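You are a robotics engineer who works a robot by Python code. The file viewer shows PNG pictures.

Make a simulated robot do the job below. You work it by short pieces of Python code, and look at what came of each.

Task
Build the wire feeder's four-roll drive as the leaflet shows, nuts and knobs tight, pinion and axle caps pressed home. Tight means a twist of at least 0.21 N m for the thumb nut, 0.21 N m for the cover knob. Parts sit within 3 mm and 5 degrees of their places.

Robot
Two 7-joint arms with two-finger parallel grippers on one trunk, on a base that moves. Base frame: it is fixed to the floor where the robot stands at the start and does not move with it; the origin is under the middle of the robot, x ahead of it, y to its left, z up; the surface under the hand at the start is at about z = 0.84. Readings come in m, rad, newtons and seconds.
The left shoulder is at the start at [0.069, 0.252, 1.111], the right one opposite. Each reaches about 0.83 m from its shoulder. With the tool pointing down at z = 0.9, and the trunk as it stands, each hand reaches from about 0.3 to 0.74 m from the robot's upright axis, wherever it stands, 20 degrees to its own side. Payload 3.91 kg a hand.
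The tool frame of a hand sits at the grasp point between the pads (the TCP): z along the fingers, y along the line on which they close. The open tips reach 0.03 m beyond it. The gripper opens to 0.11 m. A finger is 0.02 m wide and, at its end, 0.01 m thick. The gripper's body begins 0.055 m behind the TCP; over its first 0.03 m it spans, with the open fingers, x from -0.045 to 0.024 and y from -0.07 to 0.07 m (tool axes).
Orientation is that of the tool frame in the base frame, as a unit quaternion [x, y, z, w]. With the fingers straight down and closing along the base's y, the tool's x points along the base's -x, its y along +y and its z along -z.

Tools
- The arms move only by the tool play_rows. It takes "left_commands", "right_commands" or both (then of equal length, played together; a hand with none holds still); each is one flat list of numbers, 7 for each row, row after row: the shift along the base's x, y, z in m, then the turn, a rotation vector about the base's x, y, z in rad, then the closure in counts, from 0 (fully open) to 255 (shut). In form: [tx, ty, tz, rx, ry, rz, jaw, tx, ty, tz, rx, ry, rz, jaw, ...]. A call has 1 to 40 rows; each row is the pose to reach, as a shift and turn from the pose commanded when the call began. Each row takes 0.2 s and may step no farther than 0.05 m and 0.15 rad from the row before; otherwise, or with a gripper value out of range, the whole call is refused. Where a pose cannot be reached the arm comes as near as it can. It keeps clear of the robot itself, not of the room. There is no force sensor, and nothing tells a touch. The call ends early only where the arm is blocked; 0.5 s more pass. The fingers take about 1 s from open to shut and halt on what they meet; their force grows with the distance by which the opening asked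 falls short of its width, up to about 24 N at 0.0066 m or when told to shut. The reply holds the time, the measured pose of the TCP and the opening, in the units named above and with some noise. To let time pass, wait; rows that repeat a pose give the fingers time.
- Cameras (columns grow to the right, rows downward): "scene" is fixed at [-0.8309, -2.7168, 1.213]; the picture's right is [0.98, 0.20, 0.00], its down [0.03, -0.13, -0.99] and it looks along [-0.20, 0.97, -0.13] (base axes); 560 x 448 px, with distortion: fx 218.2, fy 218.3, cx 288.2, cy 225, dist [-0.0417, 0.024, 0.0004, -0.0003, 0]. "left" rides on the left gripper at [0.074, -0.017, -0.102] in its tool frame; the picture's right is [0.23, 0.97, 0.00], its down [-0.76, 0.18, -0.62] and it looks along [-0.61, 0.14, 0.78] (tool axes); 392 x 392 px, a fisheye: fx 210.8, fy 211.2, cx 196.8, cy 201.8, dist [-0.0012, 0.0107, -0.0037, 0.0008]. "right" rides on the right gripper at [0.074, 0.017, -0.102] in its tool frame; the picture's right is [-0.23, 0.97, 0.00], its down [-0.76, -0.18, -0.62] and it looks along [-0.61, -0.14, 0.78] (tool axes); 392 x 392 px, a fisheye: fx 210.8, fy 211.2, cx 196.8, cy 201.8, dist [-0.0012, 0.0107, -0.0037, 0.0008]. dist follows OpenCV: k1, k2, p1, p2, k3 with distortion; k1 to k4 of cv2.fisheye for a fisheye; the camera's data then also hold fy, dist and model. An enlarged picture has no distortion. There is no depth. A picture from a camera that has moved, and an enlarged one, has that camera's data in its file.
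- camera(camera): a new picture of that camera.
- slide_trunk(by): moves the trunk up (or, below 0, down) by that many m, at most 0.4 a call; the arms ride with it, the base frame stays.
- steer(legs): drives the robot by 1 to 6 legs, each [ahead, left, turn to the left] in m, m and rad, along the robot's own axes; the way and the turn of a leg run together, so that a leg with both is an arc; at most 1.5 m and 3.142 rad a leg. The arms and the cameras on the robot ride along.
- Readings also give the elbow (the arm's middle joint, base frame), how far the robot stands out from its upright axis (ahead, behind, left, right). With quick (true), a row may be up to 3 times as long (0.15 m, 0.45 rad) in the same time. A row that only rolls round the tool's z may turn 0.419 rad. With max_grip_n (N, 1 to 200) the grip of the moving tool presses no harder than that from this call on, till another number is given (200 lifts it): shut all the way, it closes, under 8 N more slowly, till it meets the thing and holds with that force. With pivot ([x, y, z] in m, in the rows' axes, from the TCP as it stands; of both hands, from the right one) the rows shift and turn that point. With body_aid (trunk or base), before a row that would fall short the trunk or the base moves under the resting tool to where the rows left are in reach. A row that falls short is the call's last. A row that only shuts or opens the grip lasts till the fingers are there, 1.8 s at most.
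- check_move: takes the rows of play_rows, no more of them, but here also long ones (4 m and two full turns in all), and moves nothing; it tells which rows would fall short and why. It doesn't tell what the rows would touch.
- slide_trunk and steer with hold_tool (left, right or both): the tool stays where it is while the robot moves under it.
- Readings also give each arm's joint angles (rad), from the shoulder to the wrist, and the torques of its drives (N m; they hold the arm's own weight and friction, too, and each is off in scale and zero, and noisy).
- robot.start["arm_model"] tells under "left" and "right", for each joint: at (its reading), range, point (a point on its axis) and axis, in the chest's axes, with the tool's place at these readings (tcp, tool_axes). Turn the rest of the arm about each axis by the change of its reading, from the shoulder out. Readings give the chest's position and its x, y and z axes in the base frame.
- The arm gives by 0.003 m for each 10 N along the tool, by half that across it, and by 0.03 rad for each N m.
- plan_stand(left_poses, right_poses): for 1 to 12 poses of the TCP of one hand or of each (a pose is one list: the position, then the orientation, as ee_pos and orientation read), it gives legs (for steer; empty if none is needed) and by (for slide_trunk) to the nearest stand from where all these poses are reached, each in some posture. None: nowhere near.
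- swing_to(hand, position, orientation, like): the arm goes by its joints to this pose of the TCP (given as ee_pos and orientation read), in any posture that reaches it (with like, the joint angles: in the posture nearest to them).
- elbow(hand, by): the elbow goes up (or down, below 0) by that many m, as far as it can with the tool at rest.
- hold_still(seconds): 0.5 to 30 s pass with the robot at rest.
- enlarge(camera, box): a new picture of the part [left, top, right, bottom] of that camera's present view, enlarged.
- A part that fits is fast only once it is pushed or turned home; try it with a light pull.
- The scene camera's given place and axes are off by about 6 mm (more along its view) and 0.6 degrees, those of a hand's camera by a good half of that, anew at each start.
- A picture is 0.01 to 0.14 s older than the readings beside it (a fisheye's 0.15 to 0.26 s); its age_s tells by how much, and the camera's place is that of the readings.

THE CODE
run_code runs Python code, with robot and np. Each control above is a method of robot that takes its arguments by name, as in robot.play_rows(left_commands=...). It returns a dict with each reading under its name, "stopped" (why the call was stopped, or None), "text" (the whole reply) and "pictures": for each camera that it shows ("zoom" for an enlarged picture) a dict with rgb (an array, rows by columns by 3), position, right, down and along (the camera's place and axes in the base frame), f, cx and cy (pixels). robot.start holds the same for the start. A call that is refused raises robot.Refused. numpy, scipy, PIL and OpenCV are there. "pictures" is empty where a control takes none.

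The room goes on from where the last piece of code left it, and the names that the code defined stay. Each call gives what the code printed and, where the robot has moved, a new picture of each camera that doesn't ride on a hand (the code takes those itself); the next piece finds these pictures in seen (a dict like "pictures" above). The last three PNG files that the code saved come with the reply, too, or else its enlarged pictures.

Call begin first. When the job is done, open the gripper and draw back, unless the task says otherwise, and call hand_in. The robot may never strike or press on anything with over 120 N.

Request:
begin()

```text
The code runs in /workdir/runs/start0.
clock: 0.0
left_ee_pos: [0.345, 0.1234, 1.1327]
left_orientation: [0.0, 1.0, 0.0, 0.0]
left_finger_gap: 0.1098
left_joint angles: [2.51, 0.613, -1.323, 2.101, 2.143, -1.792, 1.6]
left_joint torques: [15.03, -1.21, 6.43, -3.07, 0.34, 0.02, -0.05]
left_elbow: [0.3263, 0.4214, 1.242]
right_ee_pos: [0.3837, -0.1962, 1.1569]
right_orientation: [-0.001, 1.0, -0.001, 0.0]
right_finger_gap: 0.1098
right_joint angles: [2.395, 0.756, -1.169, 1.993, -1.061, 2.011, -1.74]
right_joint torques: [18.93, -1.96, 3.99, -2.29, 0.01, 0.06, -0.02]
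right_elbow: [0.3114, -0.4599, 1.2039]
trunk travel left (down, up): [-0.375, 0.139]
robot x, y, heading: [-0.0006, -0.0016, 0.003]
stands out: [0.431, 0.3, 0.488, 0.534]
chest position: [0.0513, 0.0006, 1.1211]
chest axes: [[0.8749, 0.0, -0.4843], [0.0, 1.0, 0.0], [0.4843, 0.0, 0.8749]]
at 0 s; pictures: scene
```

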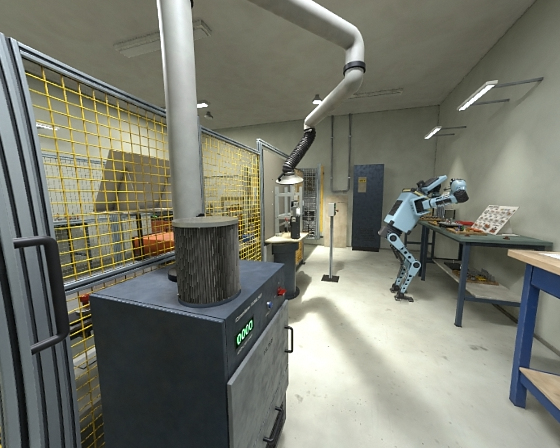

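```python
from PIL import Image
import cv2, json
print(robot.start.keys())
print(robot.start['arm_model'])
def save(pic,name,scale=1):
    im=Image.fromarray(np.asarray(pic['rgb']).astype(np.uint8))
    if scale!=1: im=im.resize((int(im.width*scale),int(im.height*scale)),Image.LANCZOS)
    im.save(name)
l=robot.camera(camera='left'); r=robot.camera(camera='right')
print(l['text']); print({k:v for k,v in l['pictures']['left'].items() if k!='rgb'})
save(l['pictures']['left'],'l.png',2); save(r['pictures']['right'],'r.png',2)
z=robot.enlarge(camera='scene',box=[400,170,540,282]); save(z['pictures']['zoom'],'z.png')
print({k:v for k,v in z['pictures']['zoom'].items() if k!='rgb'}, z['pictures']['zoom']['rgb'].shape)
```

```text
dict_keys(['stopped', 'text', 'clock', 'left_ee_pos', 'left_orientation', 'left_finger_gap', 'left_joint angles', 'left_joint torques', 'left_elbow', 'right_ee_pos', 'right_orientation', 'right_finger_gap', 'right_joint angles', 'right_joint torques', 'right_elbow', 'trunk travel left (down, up)', 'robot x, y, heading', 'stands out', 'chest position', 'chest axes', 'pictures', 'arm_model'])
{'left': {'at': [2.51031, 0.61279, -1.32261, 2.1019, 2.14309, -1.7921, 1.60082], 'range': [[-1.15192, 2.96706], [-0.40143, 2.56563], [-2.56563, 2.56563], [0.03491, 2.51327], [-2.86234, 2.86234], [-2.00713, 2.00713], [-3.00197, 3.00197]], 'point': [[0.02, 0.182, 0.0], [0.02, 0.252, 0.0], [0.0682, 0.3094, 0.0659], [0.1846, 0.4196, 0.2376], [0.1861, 0.3266, 0.2813], [0.1586, 0.1229, 0.3186], [0.1852, 0.1229, 0.2705]], 'axis': [[0.0, -1.0, 0.0], [-0.8073, 0.0, 0.5902], [-0.4828, -0.5751, -0.6604], [0.8659, -0.2009, -0.458], [0.1318, 0.9751, -0.1785], [-0.8745, 0.0296, -0.484], [-0.4842, 0.0005, 0.8749]], 'slides': [False, False, False, False, False, False, False], 'tcp':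 [0.2506, 0.1228, 0.1524], 'tool_axes': [[-0.8749, -0.0005, -0.4842], [-0.0001, 1.0, -0.0007], [0.4842, -0.0005, -0.8749]]}, 'right': {'at': [2.39494, 0.75643, -1.16955, 1.99369, -1.06151, 2.00992, -1.73974], 'range': [[-1.15192, 2.96706], [-0.40143, 2.56563], [-2.56563, 2.56563], [0.03491, 2.51327], [-2.86234, 2.86234], [-2.00713, 2.00713], [-3.00197, 3.00197]], 'point': [[0.02, -0.182, 0.0], [0.02, -0.252, 0.0], [0.0693, -0.3205, 0.0533], [0.1887, -0.4603, 0.1995], [0.1968, -0.3832, 0.2669], [0.1816, -0.1968, 0.36], [0.2082, -0.1968, 0.3119]], 'axis': [[0.0, -1.0, 0.0], [0.734, 0.0, -0.6791], [0.4939, -0.6864, 0.5338], [-0.8578, -0.2841, 0.4284], [-0.0728, 0.8922, 0.4458], [-0.8625, 0.1681, -0.4773], [0.4842, 0.0001, -0.8749]], 'slides': [False, False, False, False, False, False, False], 'tcp': [0.2736, -0.1968, 0.1938], 'tool_axes': [[-0.8749, 0.0, -0.4842], [-0.0001, 1.0, 0.0001], [0.4842, 0.0001, -0.8749]]}}
taken
{'position': array([0.2702, 0.1083, 1.2329]), 'right': array([-0.2271,  0.9738, -0.0011]), 'down': array([0.7623, 0.1785, 0.6222]), 'along': array([ 0.6061,  0.1405, -0.783 ]), 'f': 210.8, 'cx': 196.8, 'cy': 201.8, 'fy': 211.2, 'dist': array([-0.0012,  0.0107, -0.0037,  0.0008]), 'model': 'fisheye', 'age_s': 0.188}
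{'position': array([-0.8309, -2.7168,  1.213 ]), 'right': array([0.979 , 0.2039, 0.    ]), 'down': array([ 0.0272, -0.1308, -0.991 ]), 'along': array([-0.202 ,  0.9702, -0.1336]), 'f': 852.3, 'cx': -439.1, 'cy': 219.0, 'age_s': 0.045} (445, 560, 3)
at 0 s; pictures: l.png, r.png, z.png
```

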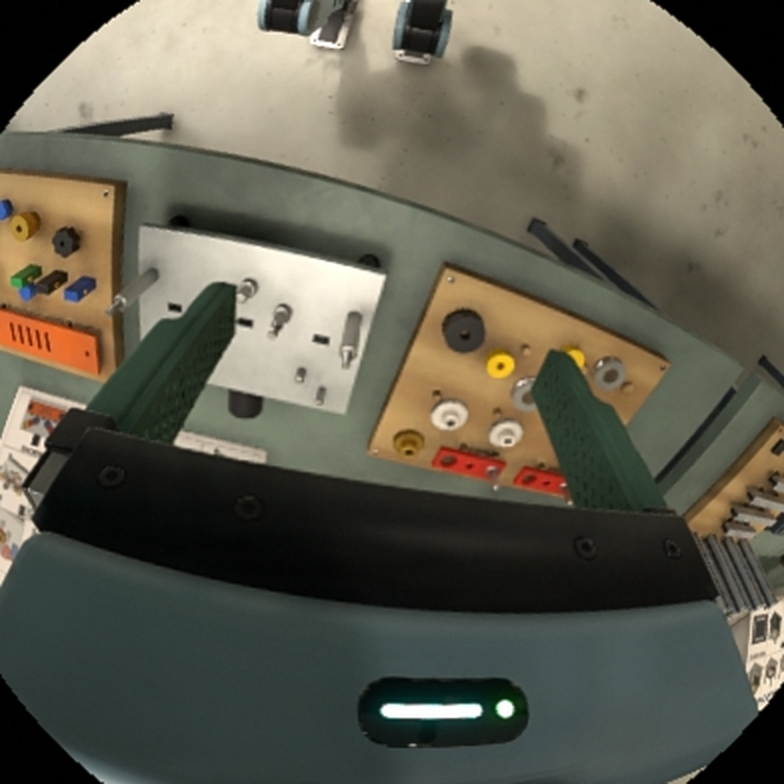

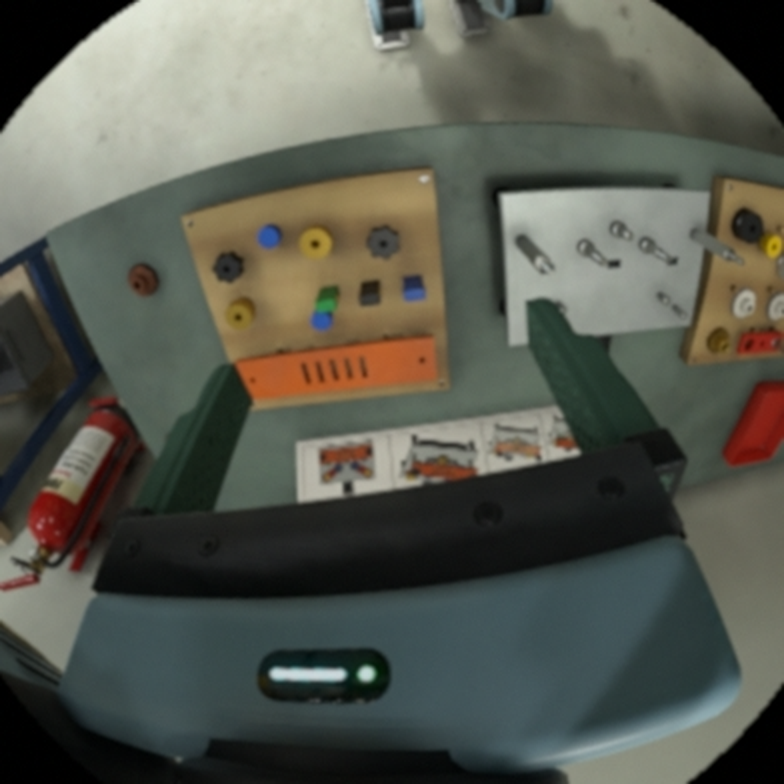

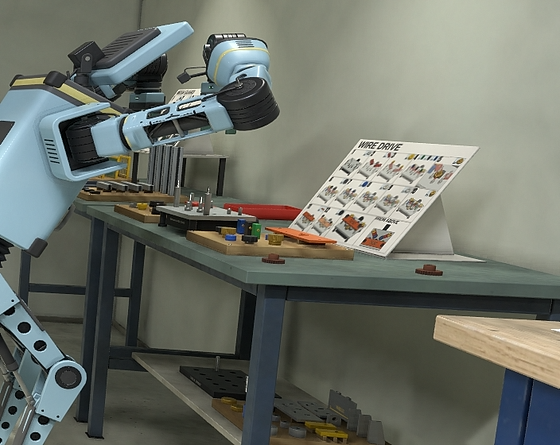

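```python
from scipy.spatial.transform import Rotation as Rot
np.set_printoptions(precision=4,suppress=True,linewidth=160)
def zoom(cam,box,name=None,rot=False,scale=1):
    z=robot.enlarge(camera=cam,box=[int(b) for b in box])['pictures']['zoom']
    if name:
        im=Image.fromarray(np.asarray(z['rgb']).astype(np.uint8))
        if rot: im=im.rotate(180)
        if scale!=1: im=im.resize((int(im.width*scale),int(im.height*scale)),Image.LANCZOS)
        im.save(name)
    return z
z1=zoom('left',[60,100,200,220],'a.png',True,2)
z2=zoom('left',[180,120,340,260],'b.png',True,2)
z3=zoom('right',[85,75,235,215],'c.png',True,2)
print(z1['rgb'].shape,{k:v for k,v in z1.items() if k!='rgb'})
```

```text
(392, 392, 3) {'position': array([0.2702, 0.1083, 1.2329]), 'right': array([-0.2271,  0.9738, -0.0011]), 'down': array([0.7623, 0.1785, 0.6222]), 'along': array([ 0.6061,  0.1405, -0.783 ]), 'f': 459.3, 'cx': 384.1, 'cy': 315.4, 'age_s': 0.188}
at 0 s; pictures: a.png, b.png, c.png
```

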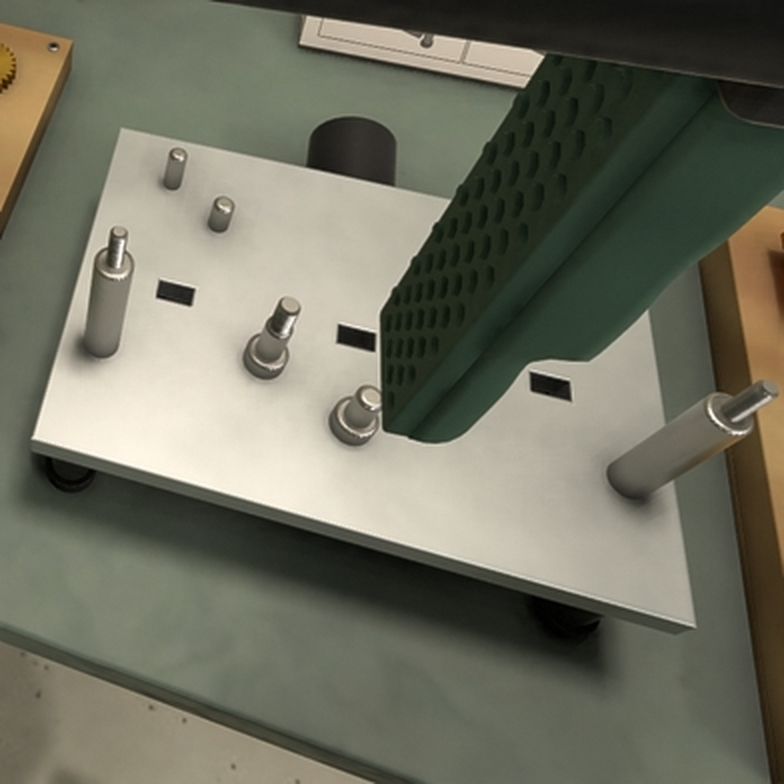

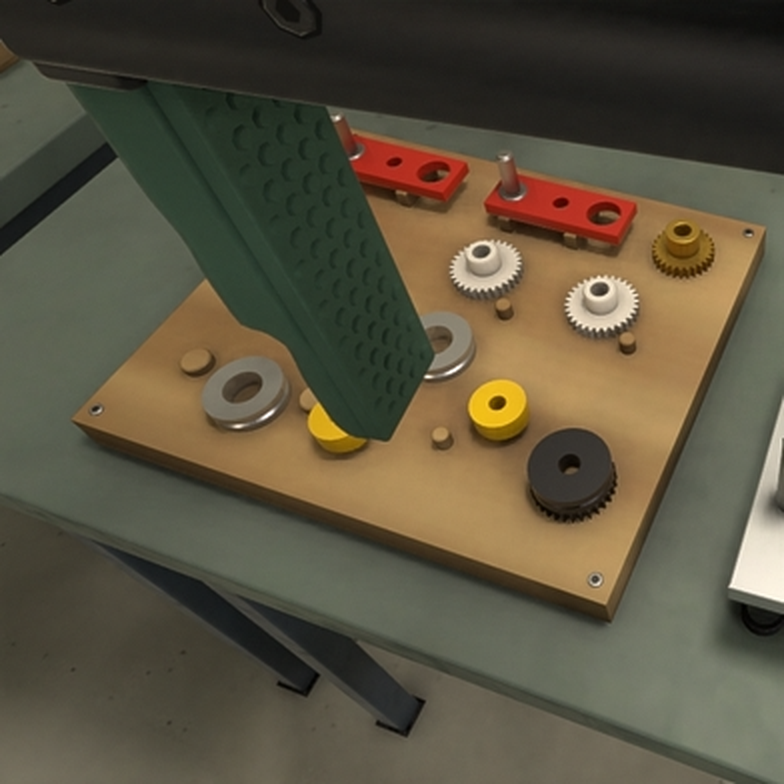

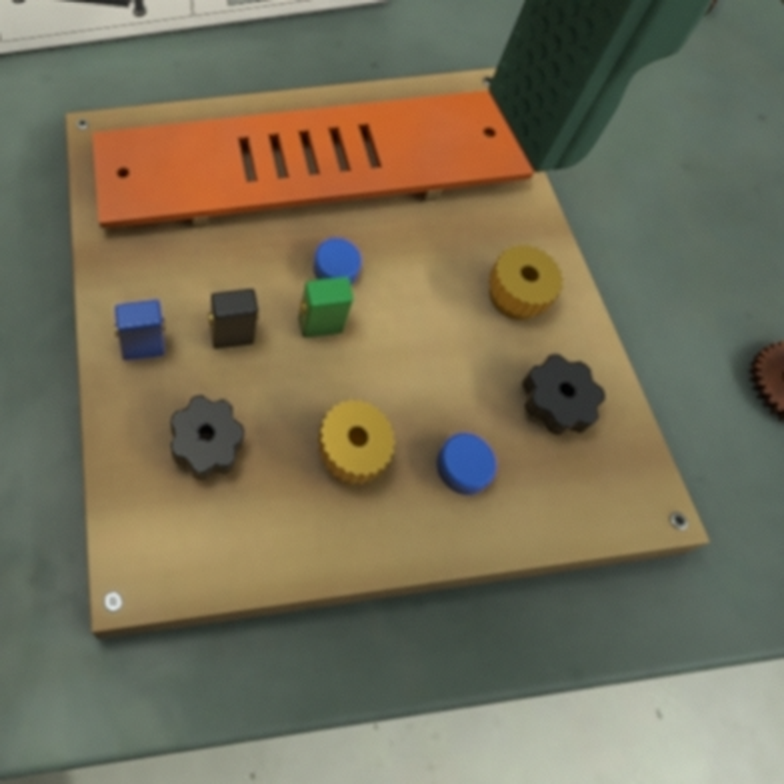

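```python
def ray(pic,u,v):
    f=pic['f']; fy=pic.get('fy',f)
    x=(u-pic['cx'])/f; y=(v-pic['cy'])/fy
    if pic.get('model')=='fisheye':
        k=pic['dist']; td=np.hypot(x,y); t=td
        for _ in range(20):
            t=t-(t*(1+k[0]*t**2+k[1]*t**4+k[2]*t**6+k[3]*t**8)-td)/(1+3*k[0]*t**2+5*k[1]*t**4+7*k[2]*t**6+9*k[3]*t**8)
        s=np.sin(t)/max(td,1e-9); d=np.array([x*s,y*s,np.cos(t)])
    else: d=np.array([x,y,1.])
    d=d[0]*np.array(pic['right'])+d[1]*np.array(pic['down'])+d[2]*np.array(pic['along'])
    return np.array(pic['position']),d/np.linalg.norm(d)
def onz(pic,u,v,z):
    o,d=ray(pic,u,v); return o+d*(z-o[2])/d[2]
def proj(pic,P):
    P=np.atleast_2d(np.array(P,float))-np.array(pic['position'])
    c=np.stack([P@np.array(pic['right']),P@np.array(pic['down']),P@np.array(pic['along'])],1)
    f=pic['f']; fy=pic.get('fy',f)
    if pic.get('model')=='fisheye':
        k=pic['dist']; r=np.hypot(c[:,0],c[:,1]); t=np.arctan2(r,c[:,2])
        td=t*(1+k[0]*t**2+k[1]*t**4+k[2]*t**6+k[3]*t**8)
        x=c[:,0]/np.maximum(r,1e-12)*td; y=c[:,1]/np.maximum(r,1e-12)*td
    else: x=c[:,0]/c[:,2]; y=c[:,1]/c[:,2]
    return np.stack([x*f+pic['cx'],y*fy+pic['cy']],1).squeeze()
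def tri(obs):
    A=np.zeros((3,3)); b=np.zeros(3)
    for pic,u,v in obs:
        o,d=ray(pic,u,v); M=np.eye(3)-np.outer(d,d); A+=M; b+=M@o
    P=np.linalg.solve(A,b)
    return P,[np.linalg.norm(np.cross(P-ray(*ob)[0],ray(*ob)[1])) for ob in obs]
L0=l['pictures']['left']; R0=r['pictures']['right']; Z0=z['pictures']['zoom']
print('leaflet right bottom',onz(R0,297/2,442/2,0.84), 'left bottom', onz(L0,266/2,452/2,0.84))
for n,uv in dict(bottom=(385,256),top=(478,147),ftop=(361,140)).items(): print(n,ray(Z0,*uv))
print(tri([(R0,297/2,442/2),(Z0,385,256)]))
for n,uv in dict(a=(141,226),b=(386,273),c=(346,413)).items(): print(n,onz(L0,uv[0]/2,uv[1]/2,0.87))
print(tri([(L0,141/2,226/2),(R0,500/2,191/2)]))
print(tri([(L0,386/2,273/2),(R0,711/2,192/2)]))
print(tri([(L0,346/2,413/2),(R0,691/2,325/2)]))
print(tri([(L0,125/2,181/2),(R0,434/2,169/2)]))
```

```text
leaflet right bottom [ 0.6733 -0.4031  0.84  ] left bottom [0.6959 0.0286 0.84  ]
bottom (array([-0.8309, -2.7168,  1.213 ]), array([ 0.5359,  0.8347, -0.1269]))
top (array([-0.8309, -2.7168,  1.213 ]), array([ 0.5771,  0.816 , -0.0339]))
ftop (array([-0.8309, -2.7168,  1.213 ]), array([ 0.5197,  0.8538, -0.0304]))
(array([ 0.659 , -0.3941,  0.8588]), [np.float64(0.0015338279183988162), np.float64(0.0015338279183989192)])
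a [ 0.3954 -0.1108  0.87  ]
b [0.4058 0.1325 0.87  ]
c [0.5764 0.1244 0.87  ]
(array([ 0.3906, -0.1016,  0.8851]), [np.float64(0.00040139731993306654), np.float64(0.00040139731993293275)])
(array([0.4052, 0.1323, 0.8813]), [np.float64(0.0034492893316672817), np.float64(0.00344928933166724)])
(array([0.5691, 0.1241, 0.8802]), [np.float64(0.000954593968774296), np.float64(0.0009545939687744634)])
(array([ 0.3637, -0.1528,  0.8343]), [np.float64(0.00454559277979778), np.float64(0.004545592779797728)])
at 0 s; pictures: none, as the robot has not moved
```

```python
RD=Rot.from_quat([0,1,0,0])
S={}
last=robot.start
for h in ('left','right'):
    S[h]=dict(p=np.array(last[h+'_ee_pos']),R=Rot.from_quat(last[h+'_orientation']),jaw=0.)
def meas(h,res=None):
    res=res or last
    return np.array(res[h+'_ee_pos']),Rot.from_quat(res[h+'_orientation'])
def resync(h):
    S[h]['p'],S[h]['R']=meas(h)
def g2c(g): return float(np.clip(255*(1-g/0.11),0,255))
def mkrows(h,wps,step=0.04,rstep=0.13):
    # wps: list of (p,R,jaw)
    p0,R0_=S[h]['p'],S[h]['R']; p,R,j=p0,R0_,S[h]['jaw']; out=[]
    for (p1,R1,j1) in wps:
        p1=p if p1 is None else np.array(p1,float); R1=R if R1 is None else R1; j1=j if j1 is None else j1
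        rv=(R1*R.inv()).as_rotvec()
        n=int(max(1,np.ceil(np.linalg.norm(p1-p)/step-1e-6),np.ceil(np.linalg.norm(rv)/rstep-1e-6)))
        for i in range(1,n+1):
            t=i/n; out.append((p+(p1-p)*t,Rot.from_rotvec(rv*t)*R,j1))
        p,R,j=p1,R1,j1
    return out
def flat(h,poses):
    p0,R0_=S[h]['p'],S[h]['R']; f=[]; prev=np.zeros(3)
    for p,R,j in poses:
        rv=(R*R0_.inv()).as_rotvec(); a=np.linalg.norm(rv)
        if a>1e-6:
            alt=rv*(a-2*np.pi)/a
            if np.linalg.norm(alt-prev)<np.linalg.norm(rv-prev): rv=alt
        prev=rv
        f+= [float(x) for x in (p-p0)]+[float(x) for x in rv]+[float(j)]
    return f
def play(h,poses,verbose=True,**kw):
    global last
    for i in range(0,len(poses),40):
        ch=poses[i:i+40]
        last=robot.play_rows(**{h+'_commands':flat(h,ch)},**kw)
        S[h].update(p=ch[-1][0].copy(),R=ch[-1][1],jaw=ch[-1][2])
        if last['stopped']:
            print('STOPPED',h,last['stopped']); print(last['text'][:600]); resync(h); break
    pm,Rm=meas(h)
    if verbose: print(h,'at',pm,'err mm',np.round((pm-S[h]['p'])*1000,1),'rot err deg',np.round(np.degrees((Rm*S[h]['R'].inv()).as_rotvec()),2),'gap',last[h+'_finger_gap'])
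    return last
def move(h,p=None,R=None,jaw=None,step=0.04,rstep=0.13,verbose=True,**kw):
    return play(h,mkrows(h,[(p,R,jaw)],step,rstep),verbose,**kw)
def check(h,wps):
    ps=mkrows(h,wps,0.1,0.3)
    res=robot.check_move(**{h+'_commands':flat(h,ps)}); return res['text']
def ori(yaw=0,pitch=0):
    # pitch>0: fingers lean forward(+x) before yaw
    return Rot.from_euler('z',yaw,degrees=True)*Rot.from_euler('y',-pitch,degrees=True)*RD
def cam(h,name=None,scale=2,rot=True):
    global last
    res=robot.camera(camera=h); p=res['pictures'][h]
    if name:
        im=Image.fromarray(np.asarray(p['rgb']).astype(np.uint8))
        if rot: im=im.rotate(180)
        im.resize((im.width*scale,im.height*scale),Image.LANCZOS).save(name)
    return p
print(check('right',[([0.36,-0.42,1.15],RD,0)]))
move('right',[0.36,-0.42,1.15],RD)
print(check('left',[([0.53,-0.05,1.15],ori(-20,62),0)]))
```

```text
right hand would fall short: row 3 (row 3: joint 1, 6 at its end (1 is at the shoulder); short by 0.026 m and 0.0 rad; another posture of the arm reaches the last pose; with body_aid the robot looks for a place from which the rows are in reach)
right at [ 0.3649 -0.3951  1.1506] err mm [ 4.9 24.9  0.6] rot err deg [0.   0.   0.11] gap 0.1098
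every row is in reach
at 2 s; pictures: scene
```

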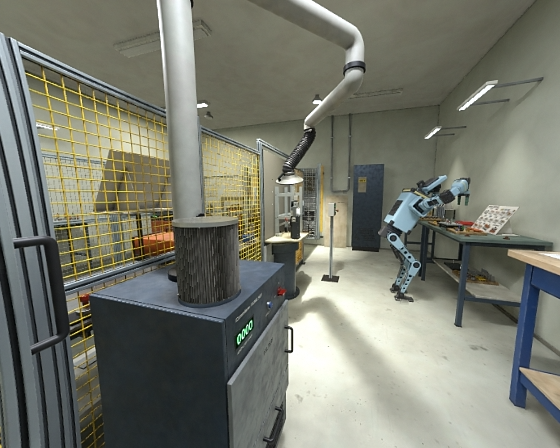

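```python
print(last['text'])
resync('right')
move('left',[0.53,-0.05,1.15],ori(-20,62))
print(last['left_joint angles'])
p=cam('left','l.png')
```

```text
clock: 1.7
left_ee_pos: [0.3453, 0.1238, 1.1324]
left_orientation: [0.0, 1.0, 0.0, 0.0]
left_finger_gap: 0.1098
left_joint angles: [2.508, 0.613, -1.323, 2.103, 2.142, -1.791, 1.6]
left_joint torques: [15.49, -1.74, 6.46, -3.3, 0.39, -0.02, 0.02]
left_elbow: [0.3263, 0.4214, 1.242]
right_ee_pos: [0.3649, -0.3951, 1.1506]
right_orientation: [-0.001, 1.0, 0.0, 0.0]
right_finger_gap: 0.1098
right_joint angles: [2.932, 1.302, -1.798, 1.984, -1.098, 2.019, -2.375]
right_joint torques: [11.32, -9.52, 4.44, -1.89, -0.1, 0.13, 0.02]
right_elbow: [0.1522, -0.5663, 1.1936]
right hand out of reach, approached as far as the arm can: row 6 (row 6: joint 1, 6 at its end (1 is at the shoulder); short by 0.025 m and 0.0 rad)
right joints allow a turn about the tool's z of: [5.236, -0.524]
trunk travel left (down, up): [-0.375, 0.139]
robot x, y, heading: [-0.0006, -0.0016, 0.003]
stands out: [0.418, 0.299, 0.489, 0.635]
chest position: [0.0517, -0.0008, 1.1212]
chest axes: [[0.8752, -0.0001, -0.4838], [-0.0001, 1.0, -0.0003], [0.4838, 0.0003, 0.8752]]
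left at [ 0.5296 -0.0503  1.1492] err mm [-0.4 -0.3 -0.8] rot err deg [-0.11  0.19 -0.1 ] gap 0.1098
[2.45, 0.281, -1.548, 1.948, 0.885, -1.339, 1.466]
at 4 s; pictures: scene, l.png
```

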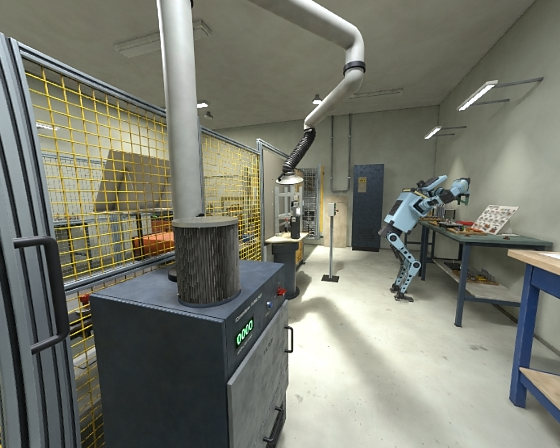

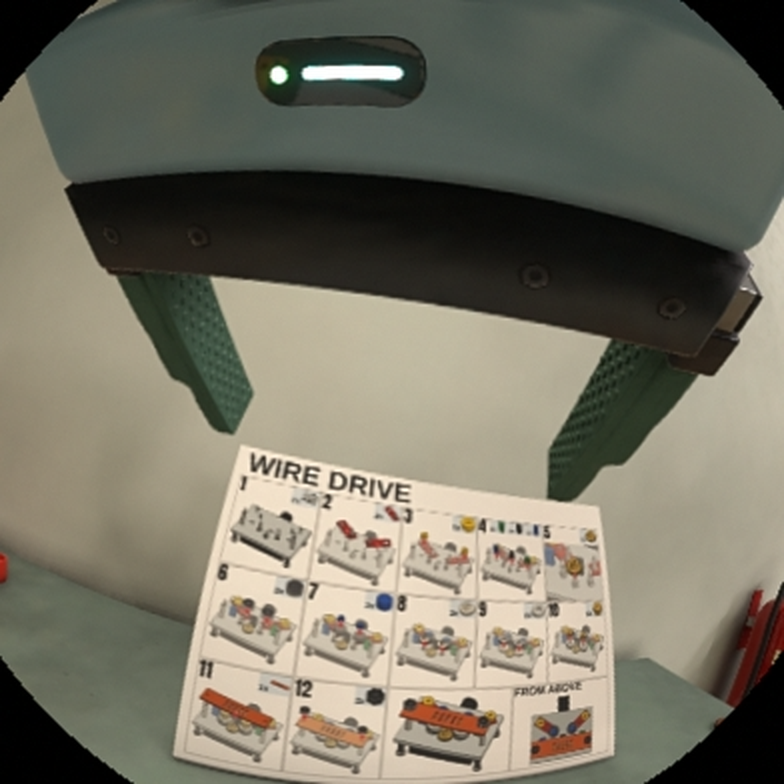

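```python
print(check('left',[([0.62,-0.13,1.10],ori(-10,42),0)]))
move('left',[0.62,-0.13,1.10],ori(-10,42))
p=cam('left','l.png')
```

```text
every row is in reach
left at [ 0.6201 -0.131   1.0993] err mm [ 0.1 -1.  -0.7] rot err deg [-0.17  0.38 -0.03] gap 0.1098
at 5 s; pictures: scene, l.png
```

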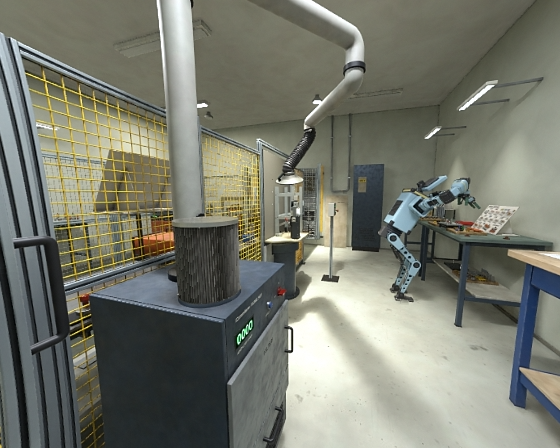

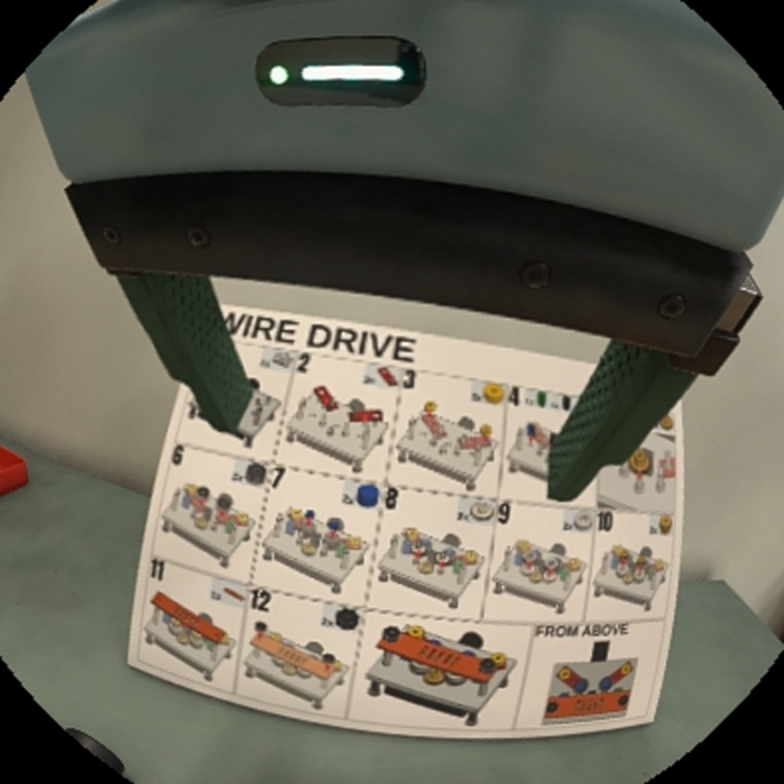

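```python
def zr(h,X,Y,w=130,name=None,scale=2):
    # X,Y centre in the rotated 2x picture
    u=392-X/2; v=392-Y/2; w=w/2
    u=np.clip(u,w/2,392-w/2); v=np.clip(v,w/2,392-w/2)
    return zoom(h,[round(u-w/2),round(v-w/2),round(u+w/2),round(v+w/2)],name,True,scale)
zr('left',340,415,130,'a.png'); zr('left',450,430,130,'b.png'); zr('left',440,670,190,'c.png')
```

```text
at 5 s; pictures: a.png, b.png, c.png
```

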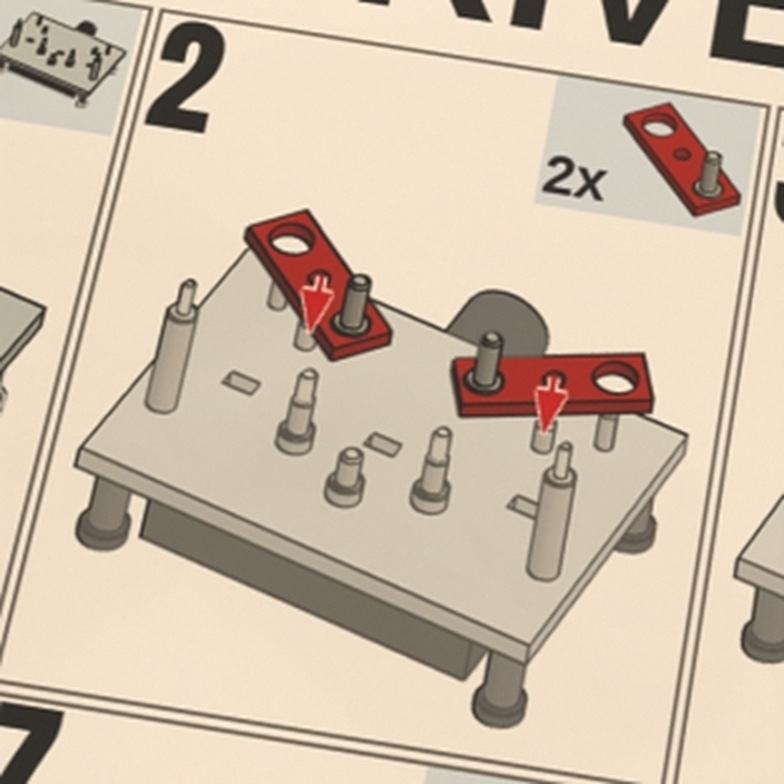

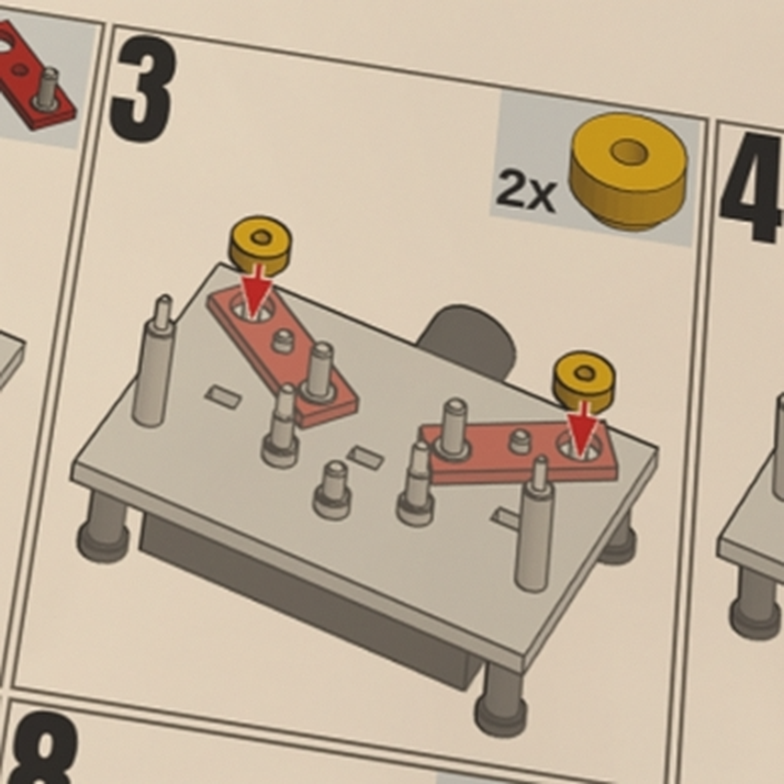

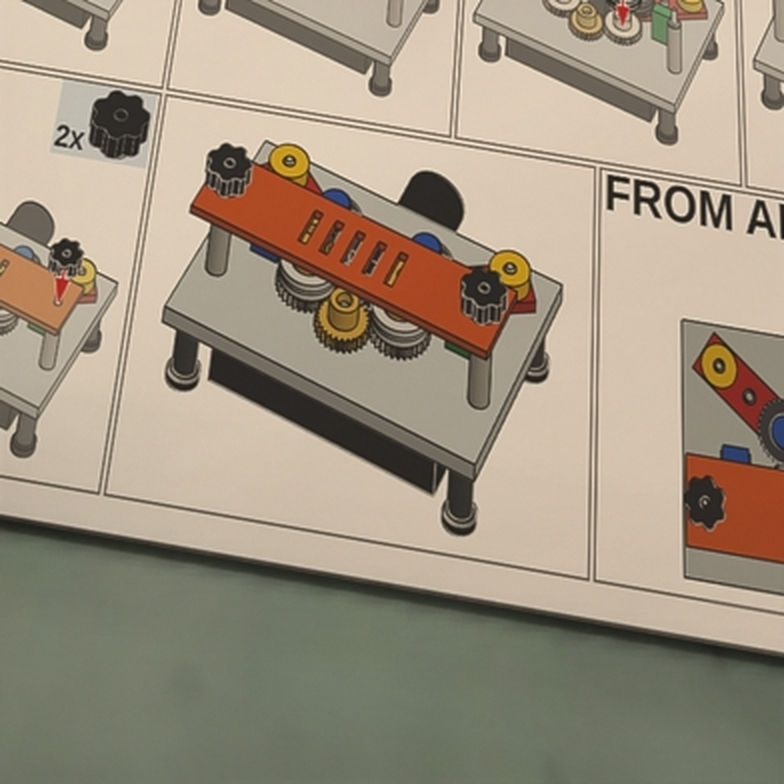

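```python
zr('left',210,510,130,'a.png'); zr('left',320,535,130,'b.png'); zr('left',435,555,130,'c.png')
```

```text
at 5 s; pictures: a.png, b.png, c.png
```

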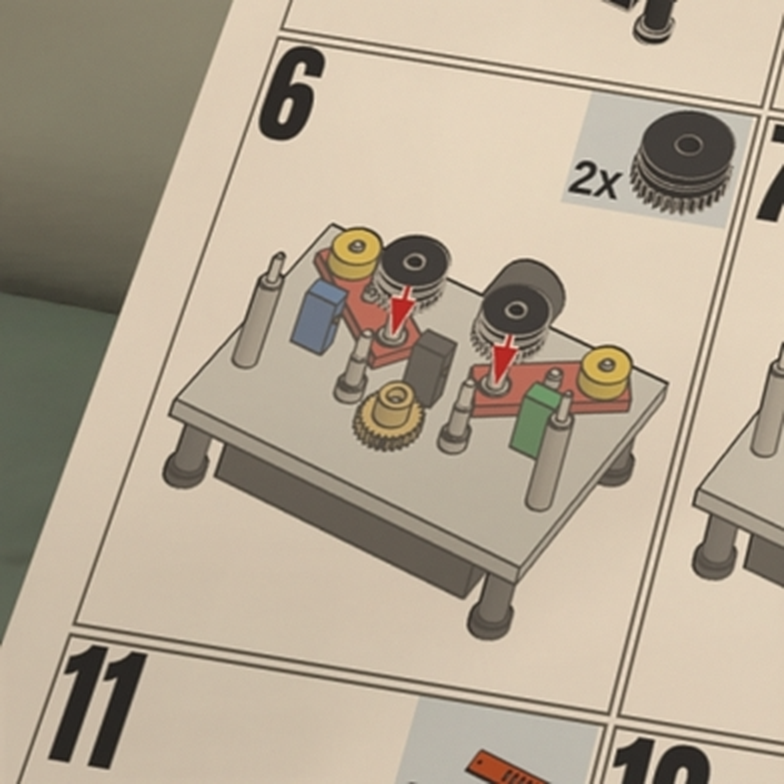

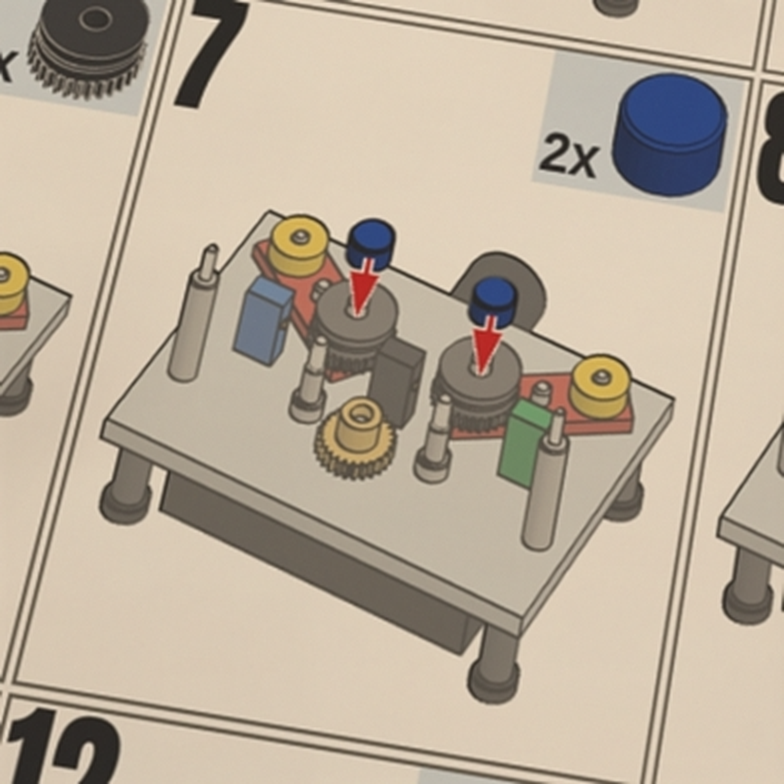

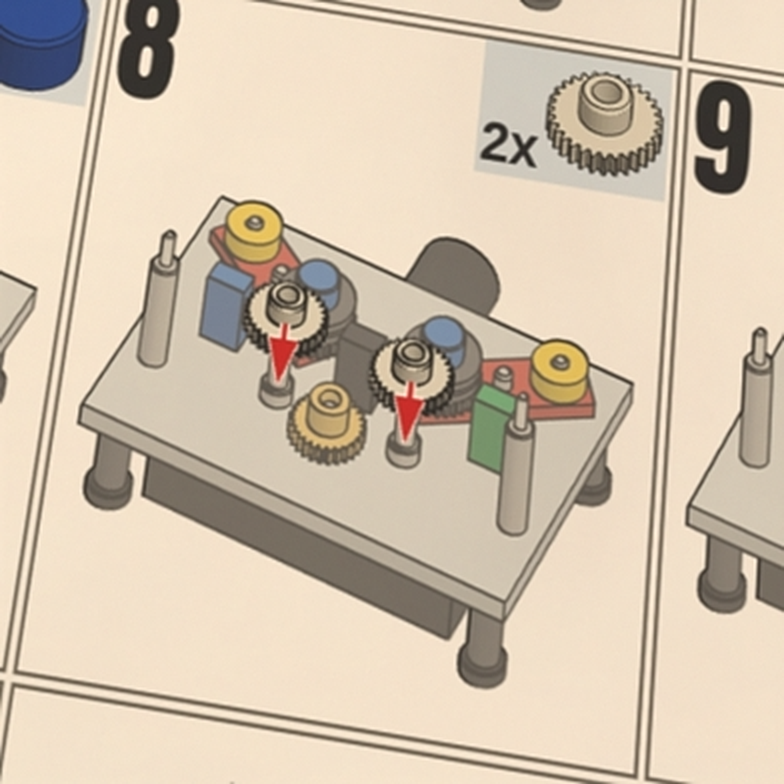

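```python
zr('left',540,560,130,'a.png'); zr('left',630,565,130,'b.png'); zr('left',590,675,130,'c.png')
```

```text
at 5 s; pictures: a.png, b.png, c.png
```

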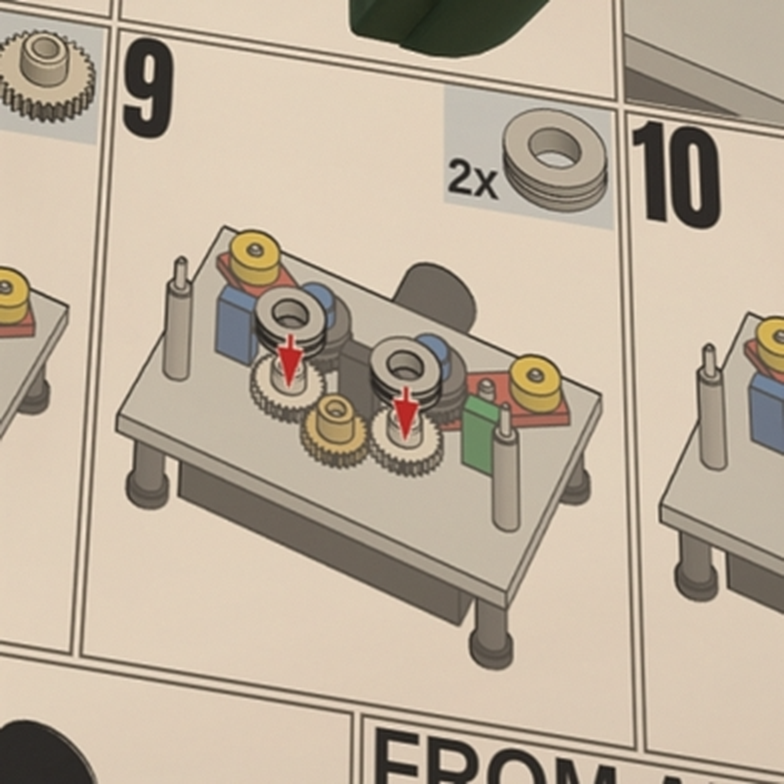

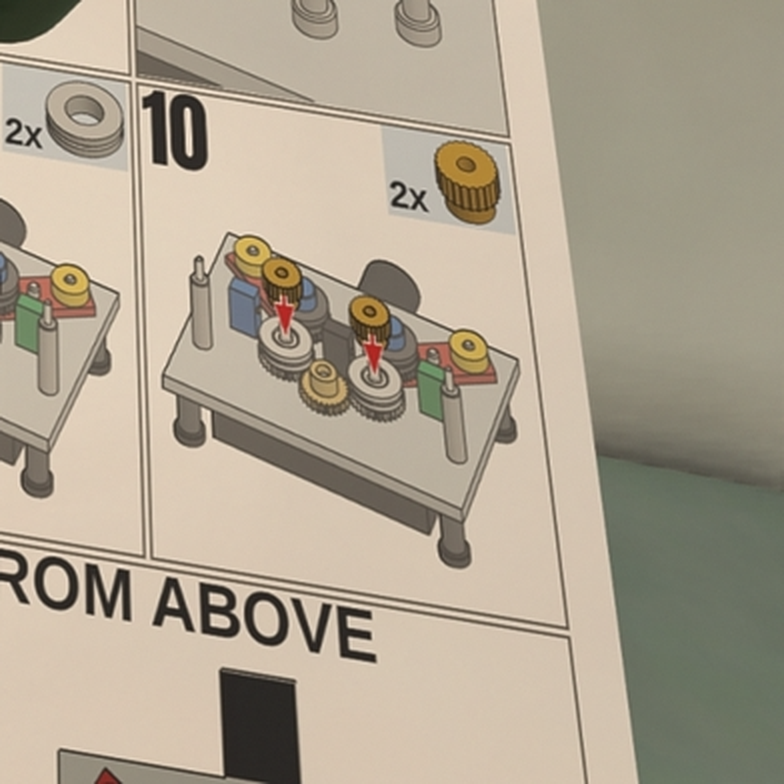

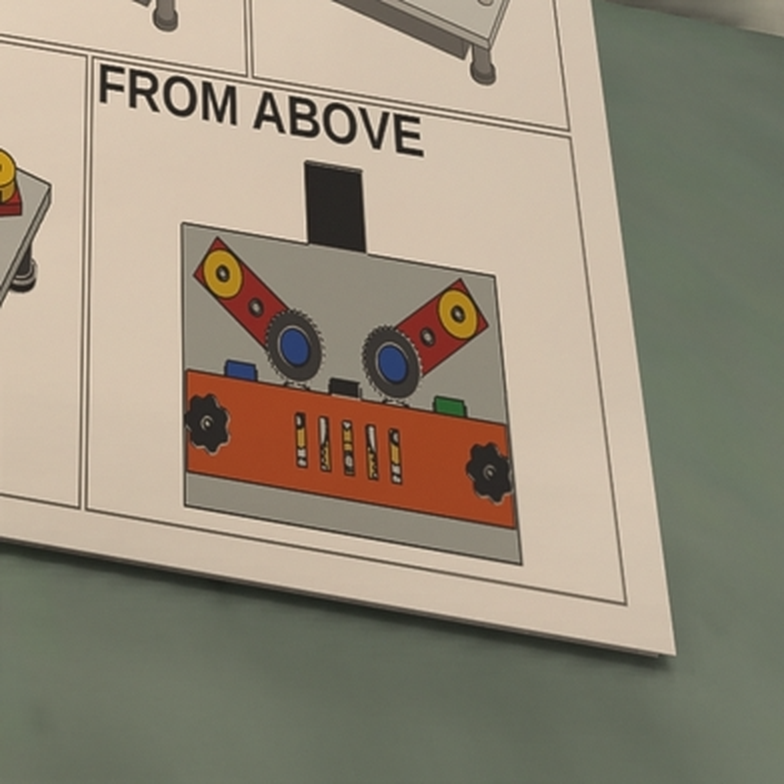

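```python
zr('left',195,625,130,'a.png'); zr('left',300,655,130,'b.png')
move('left',[0.62,-0.15,1.12],ori(-10,58))
p=cam('left','l.png')
```

```text
left at [ 0.6199 -0.1499  1.1212] err mm [-0.1  0.1  1.2] rot err deg [ 0.11 -0.03  0.09] gap 0.1098
at 6 s; pictures: scene, a.png, b.png, l.png
```

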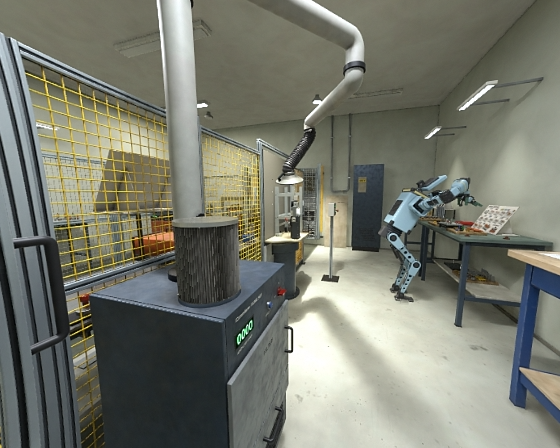

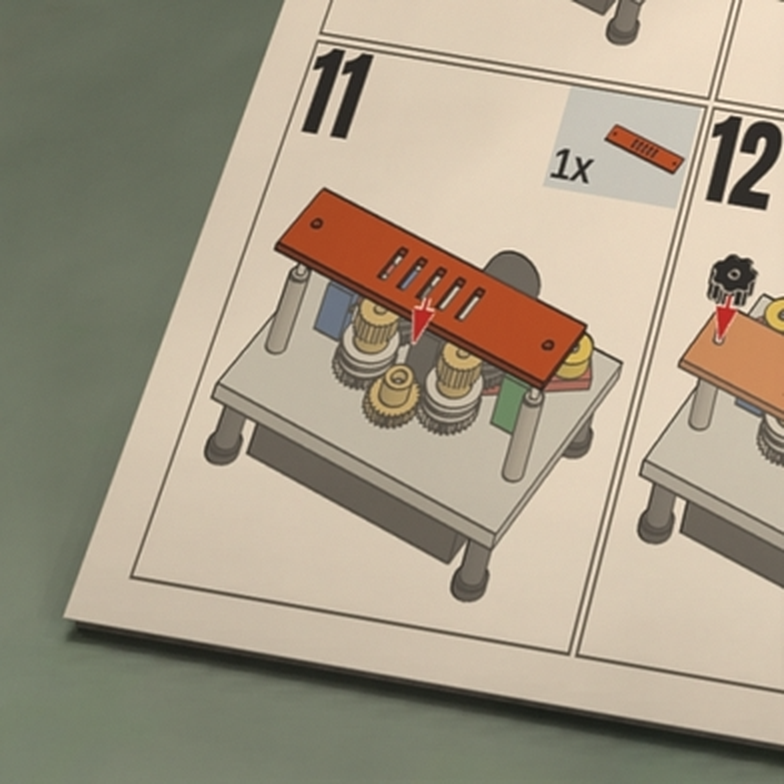

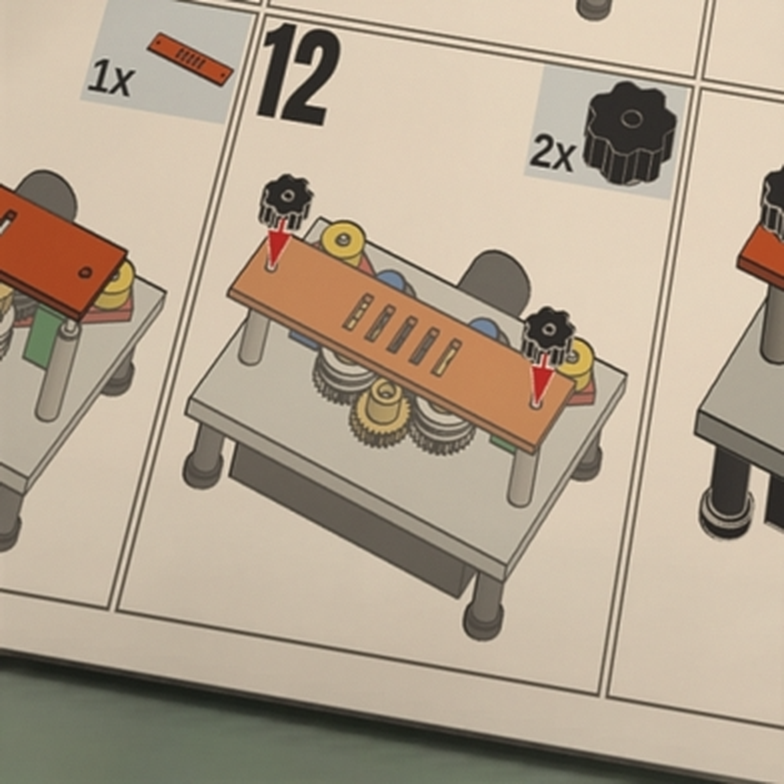

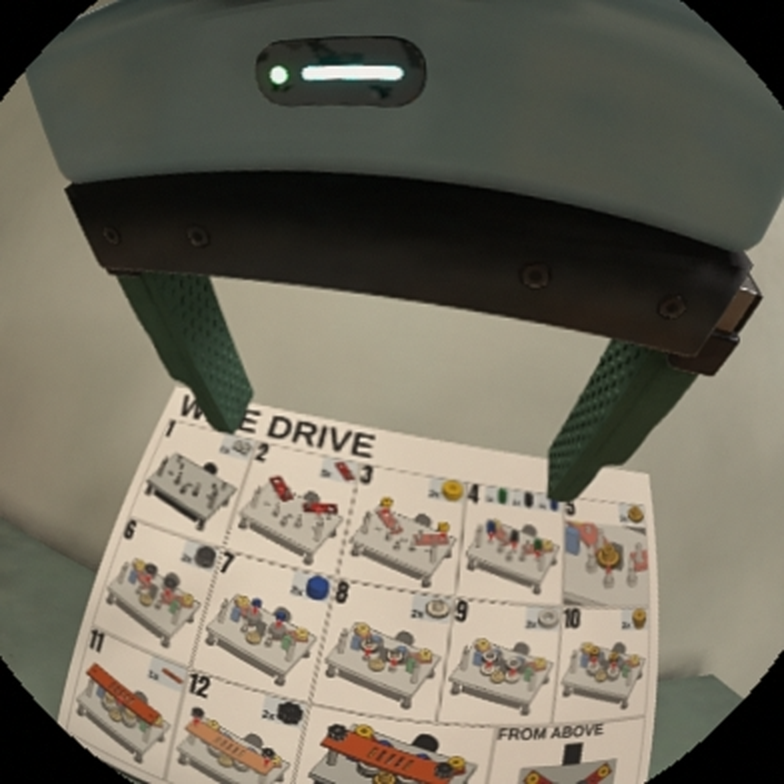

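```python
zr('left',200,478,130,'a.png'); zr('left',512,540,130,'b.png'); zr('left',608,553,130,'c.png')
```

```text
at 6 s; pictures: a.png, b.png, c.png
```

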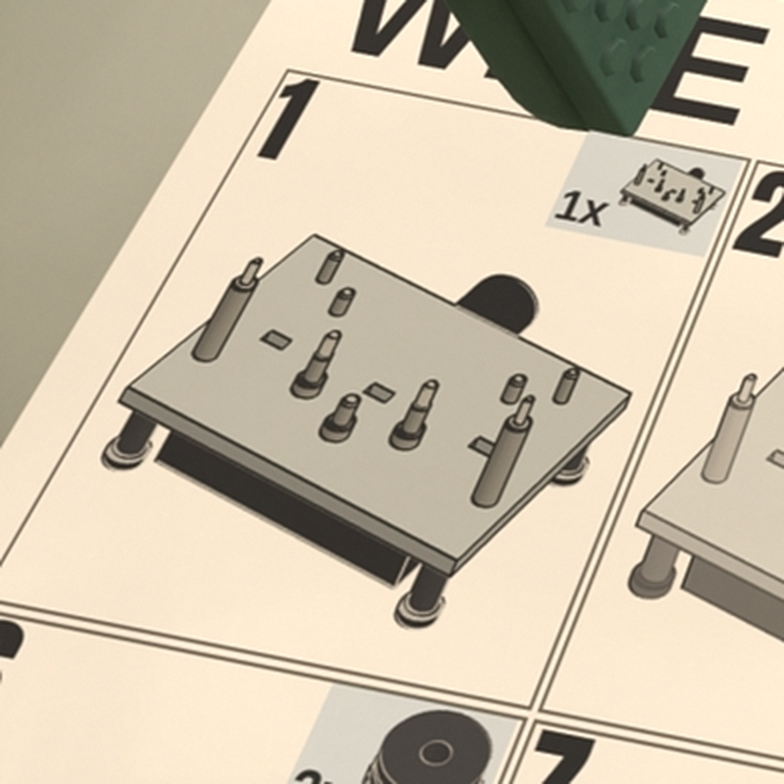

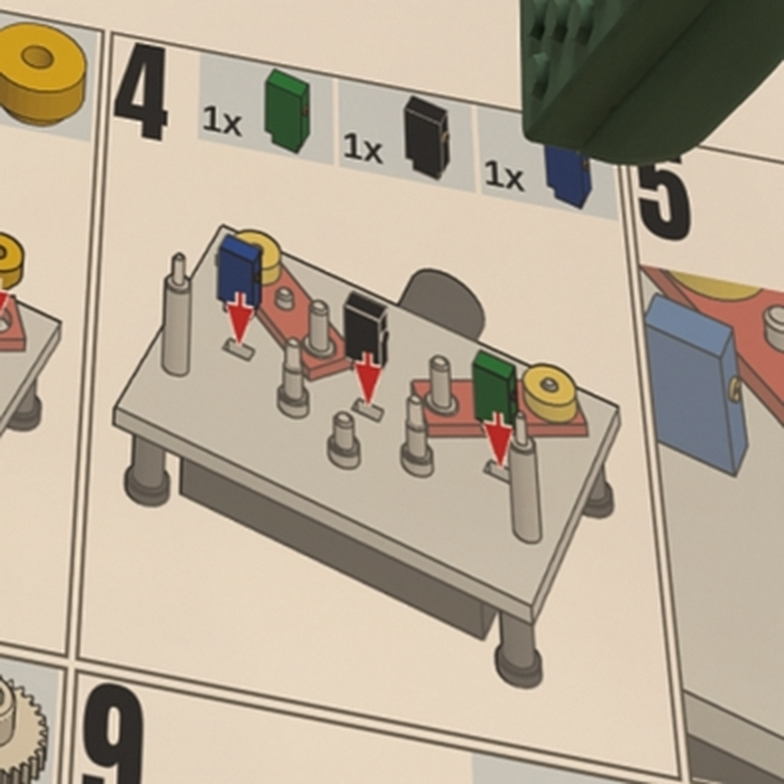

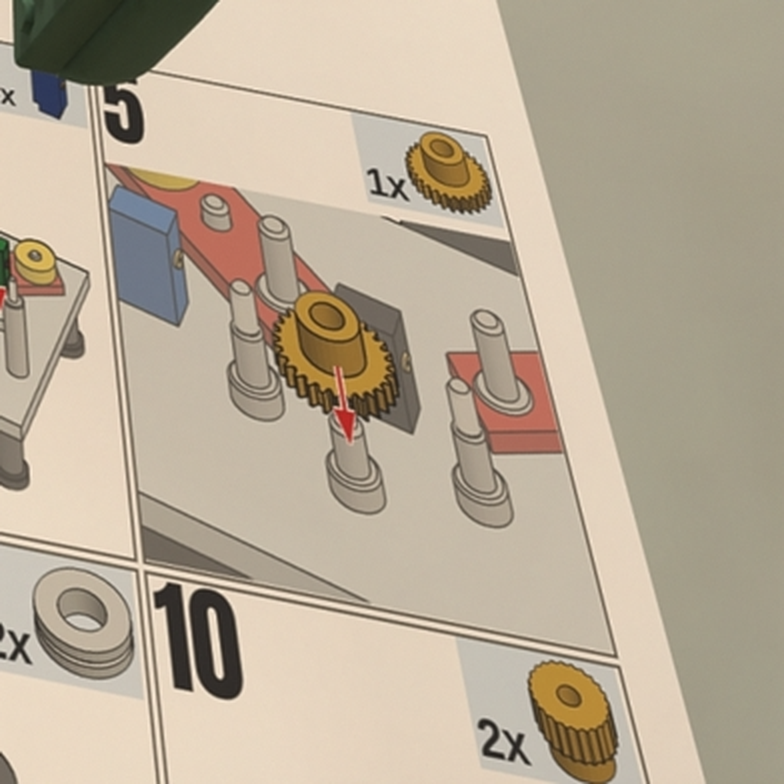

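```python
import time
move('left',[0.53,0.05,1.12],ori(0,20))
move('left',[0.53,0.30,1.06],RD)
print(last['text'])
t=time.time(); p=cam('left','l.png'); print(time.time()-t)
t=time.time(); zz=zr('left',400,530,380,'a.png'); print(time.time()-t)
```

```text
left at [0.5302 0.0502 1.1198] err mm [ 0.2  0.2 -0.2] rot err deg [-0.17 -0.28 -0.38] gap 0.1098
left at [0.529  0.2983 1.0585] err mm [-1.  -1.7 -1.5] rot err deg [-0.11 -0.11 -0.11] gap 0.1098
clock: 10.0
left_ee_pos: [0.529, 0.2983, 1.0585]
left_orientation: [0.001, 1.0, -0.001, 0.001]
left_finger_gap: 0.1098
left_joint angles: [2.286, 0.873, -1.452, 1.634, 1.728, -1.836, 0.787]
left_joint torques: [18.77, -2.82, 7.65, -0.04, 0.3, -0.1, 0.03]
left_elbow: [0.2989, 0.4897, 1.1612]
right_ee_pos: [0.3646, -0.3955, 1.1504]
right_orientation: [-0.001, 1.0, -0.001, 0.0]
right_finger_gap: 0.1098
right_joint angles: [2.948, 1.299, -1.812, 1.984, -1.094, 2.016, -2.375]
right_joint torques: [12.3, -9.81, 4.02, -2.0, 0.02, 0.02, -0.04]
right_elbow: [0.1504, -0.5653, 1.1951]
left joints allow a turn about the tool's z of: [3.665, -2.269]
trunk travel left (down, up): [-0.375, 0.139]
robot x, y, heading: [-0.0006, -0.0017, 0.003]
stands out: [0.581, 0.3, 0.559, 0.635]
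chest position: [0.0515, -0.0008, 1.1202]
chest axes: [[0.8747, 0.0001, -0.4846], [0.0, 1.0, 0.0003], [0.4846, -0.0003, 0.8747]]
2.0899133682250977
1.2344043254852295
at 10 s; pictures: scene, l.png, a.png
```

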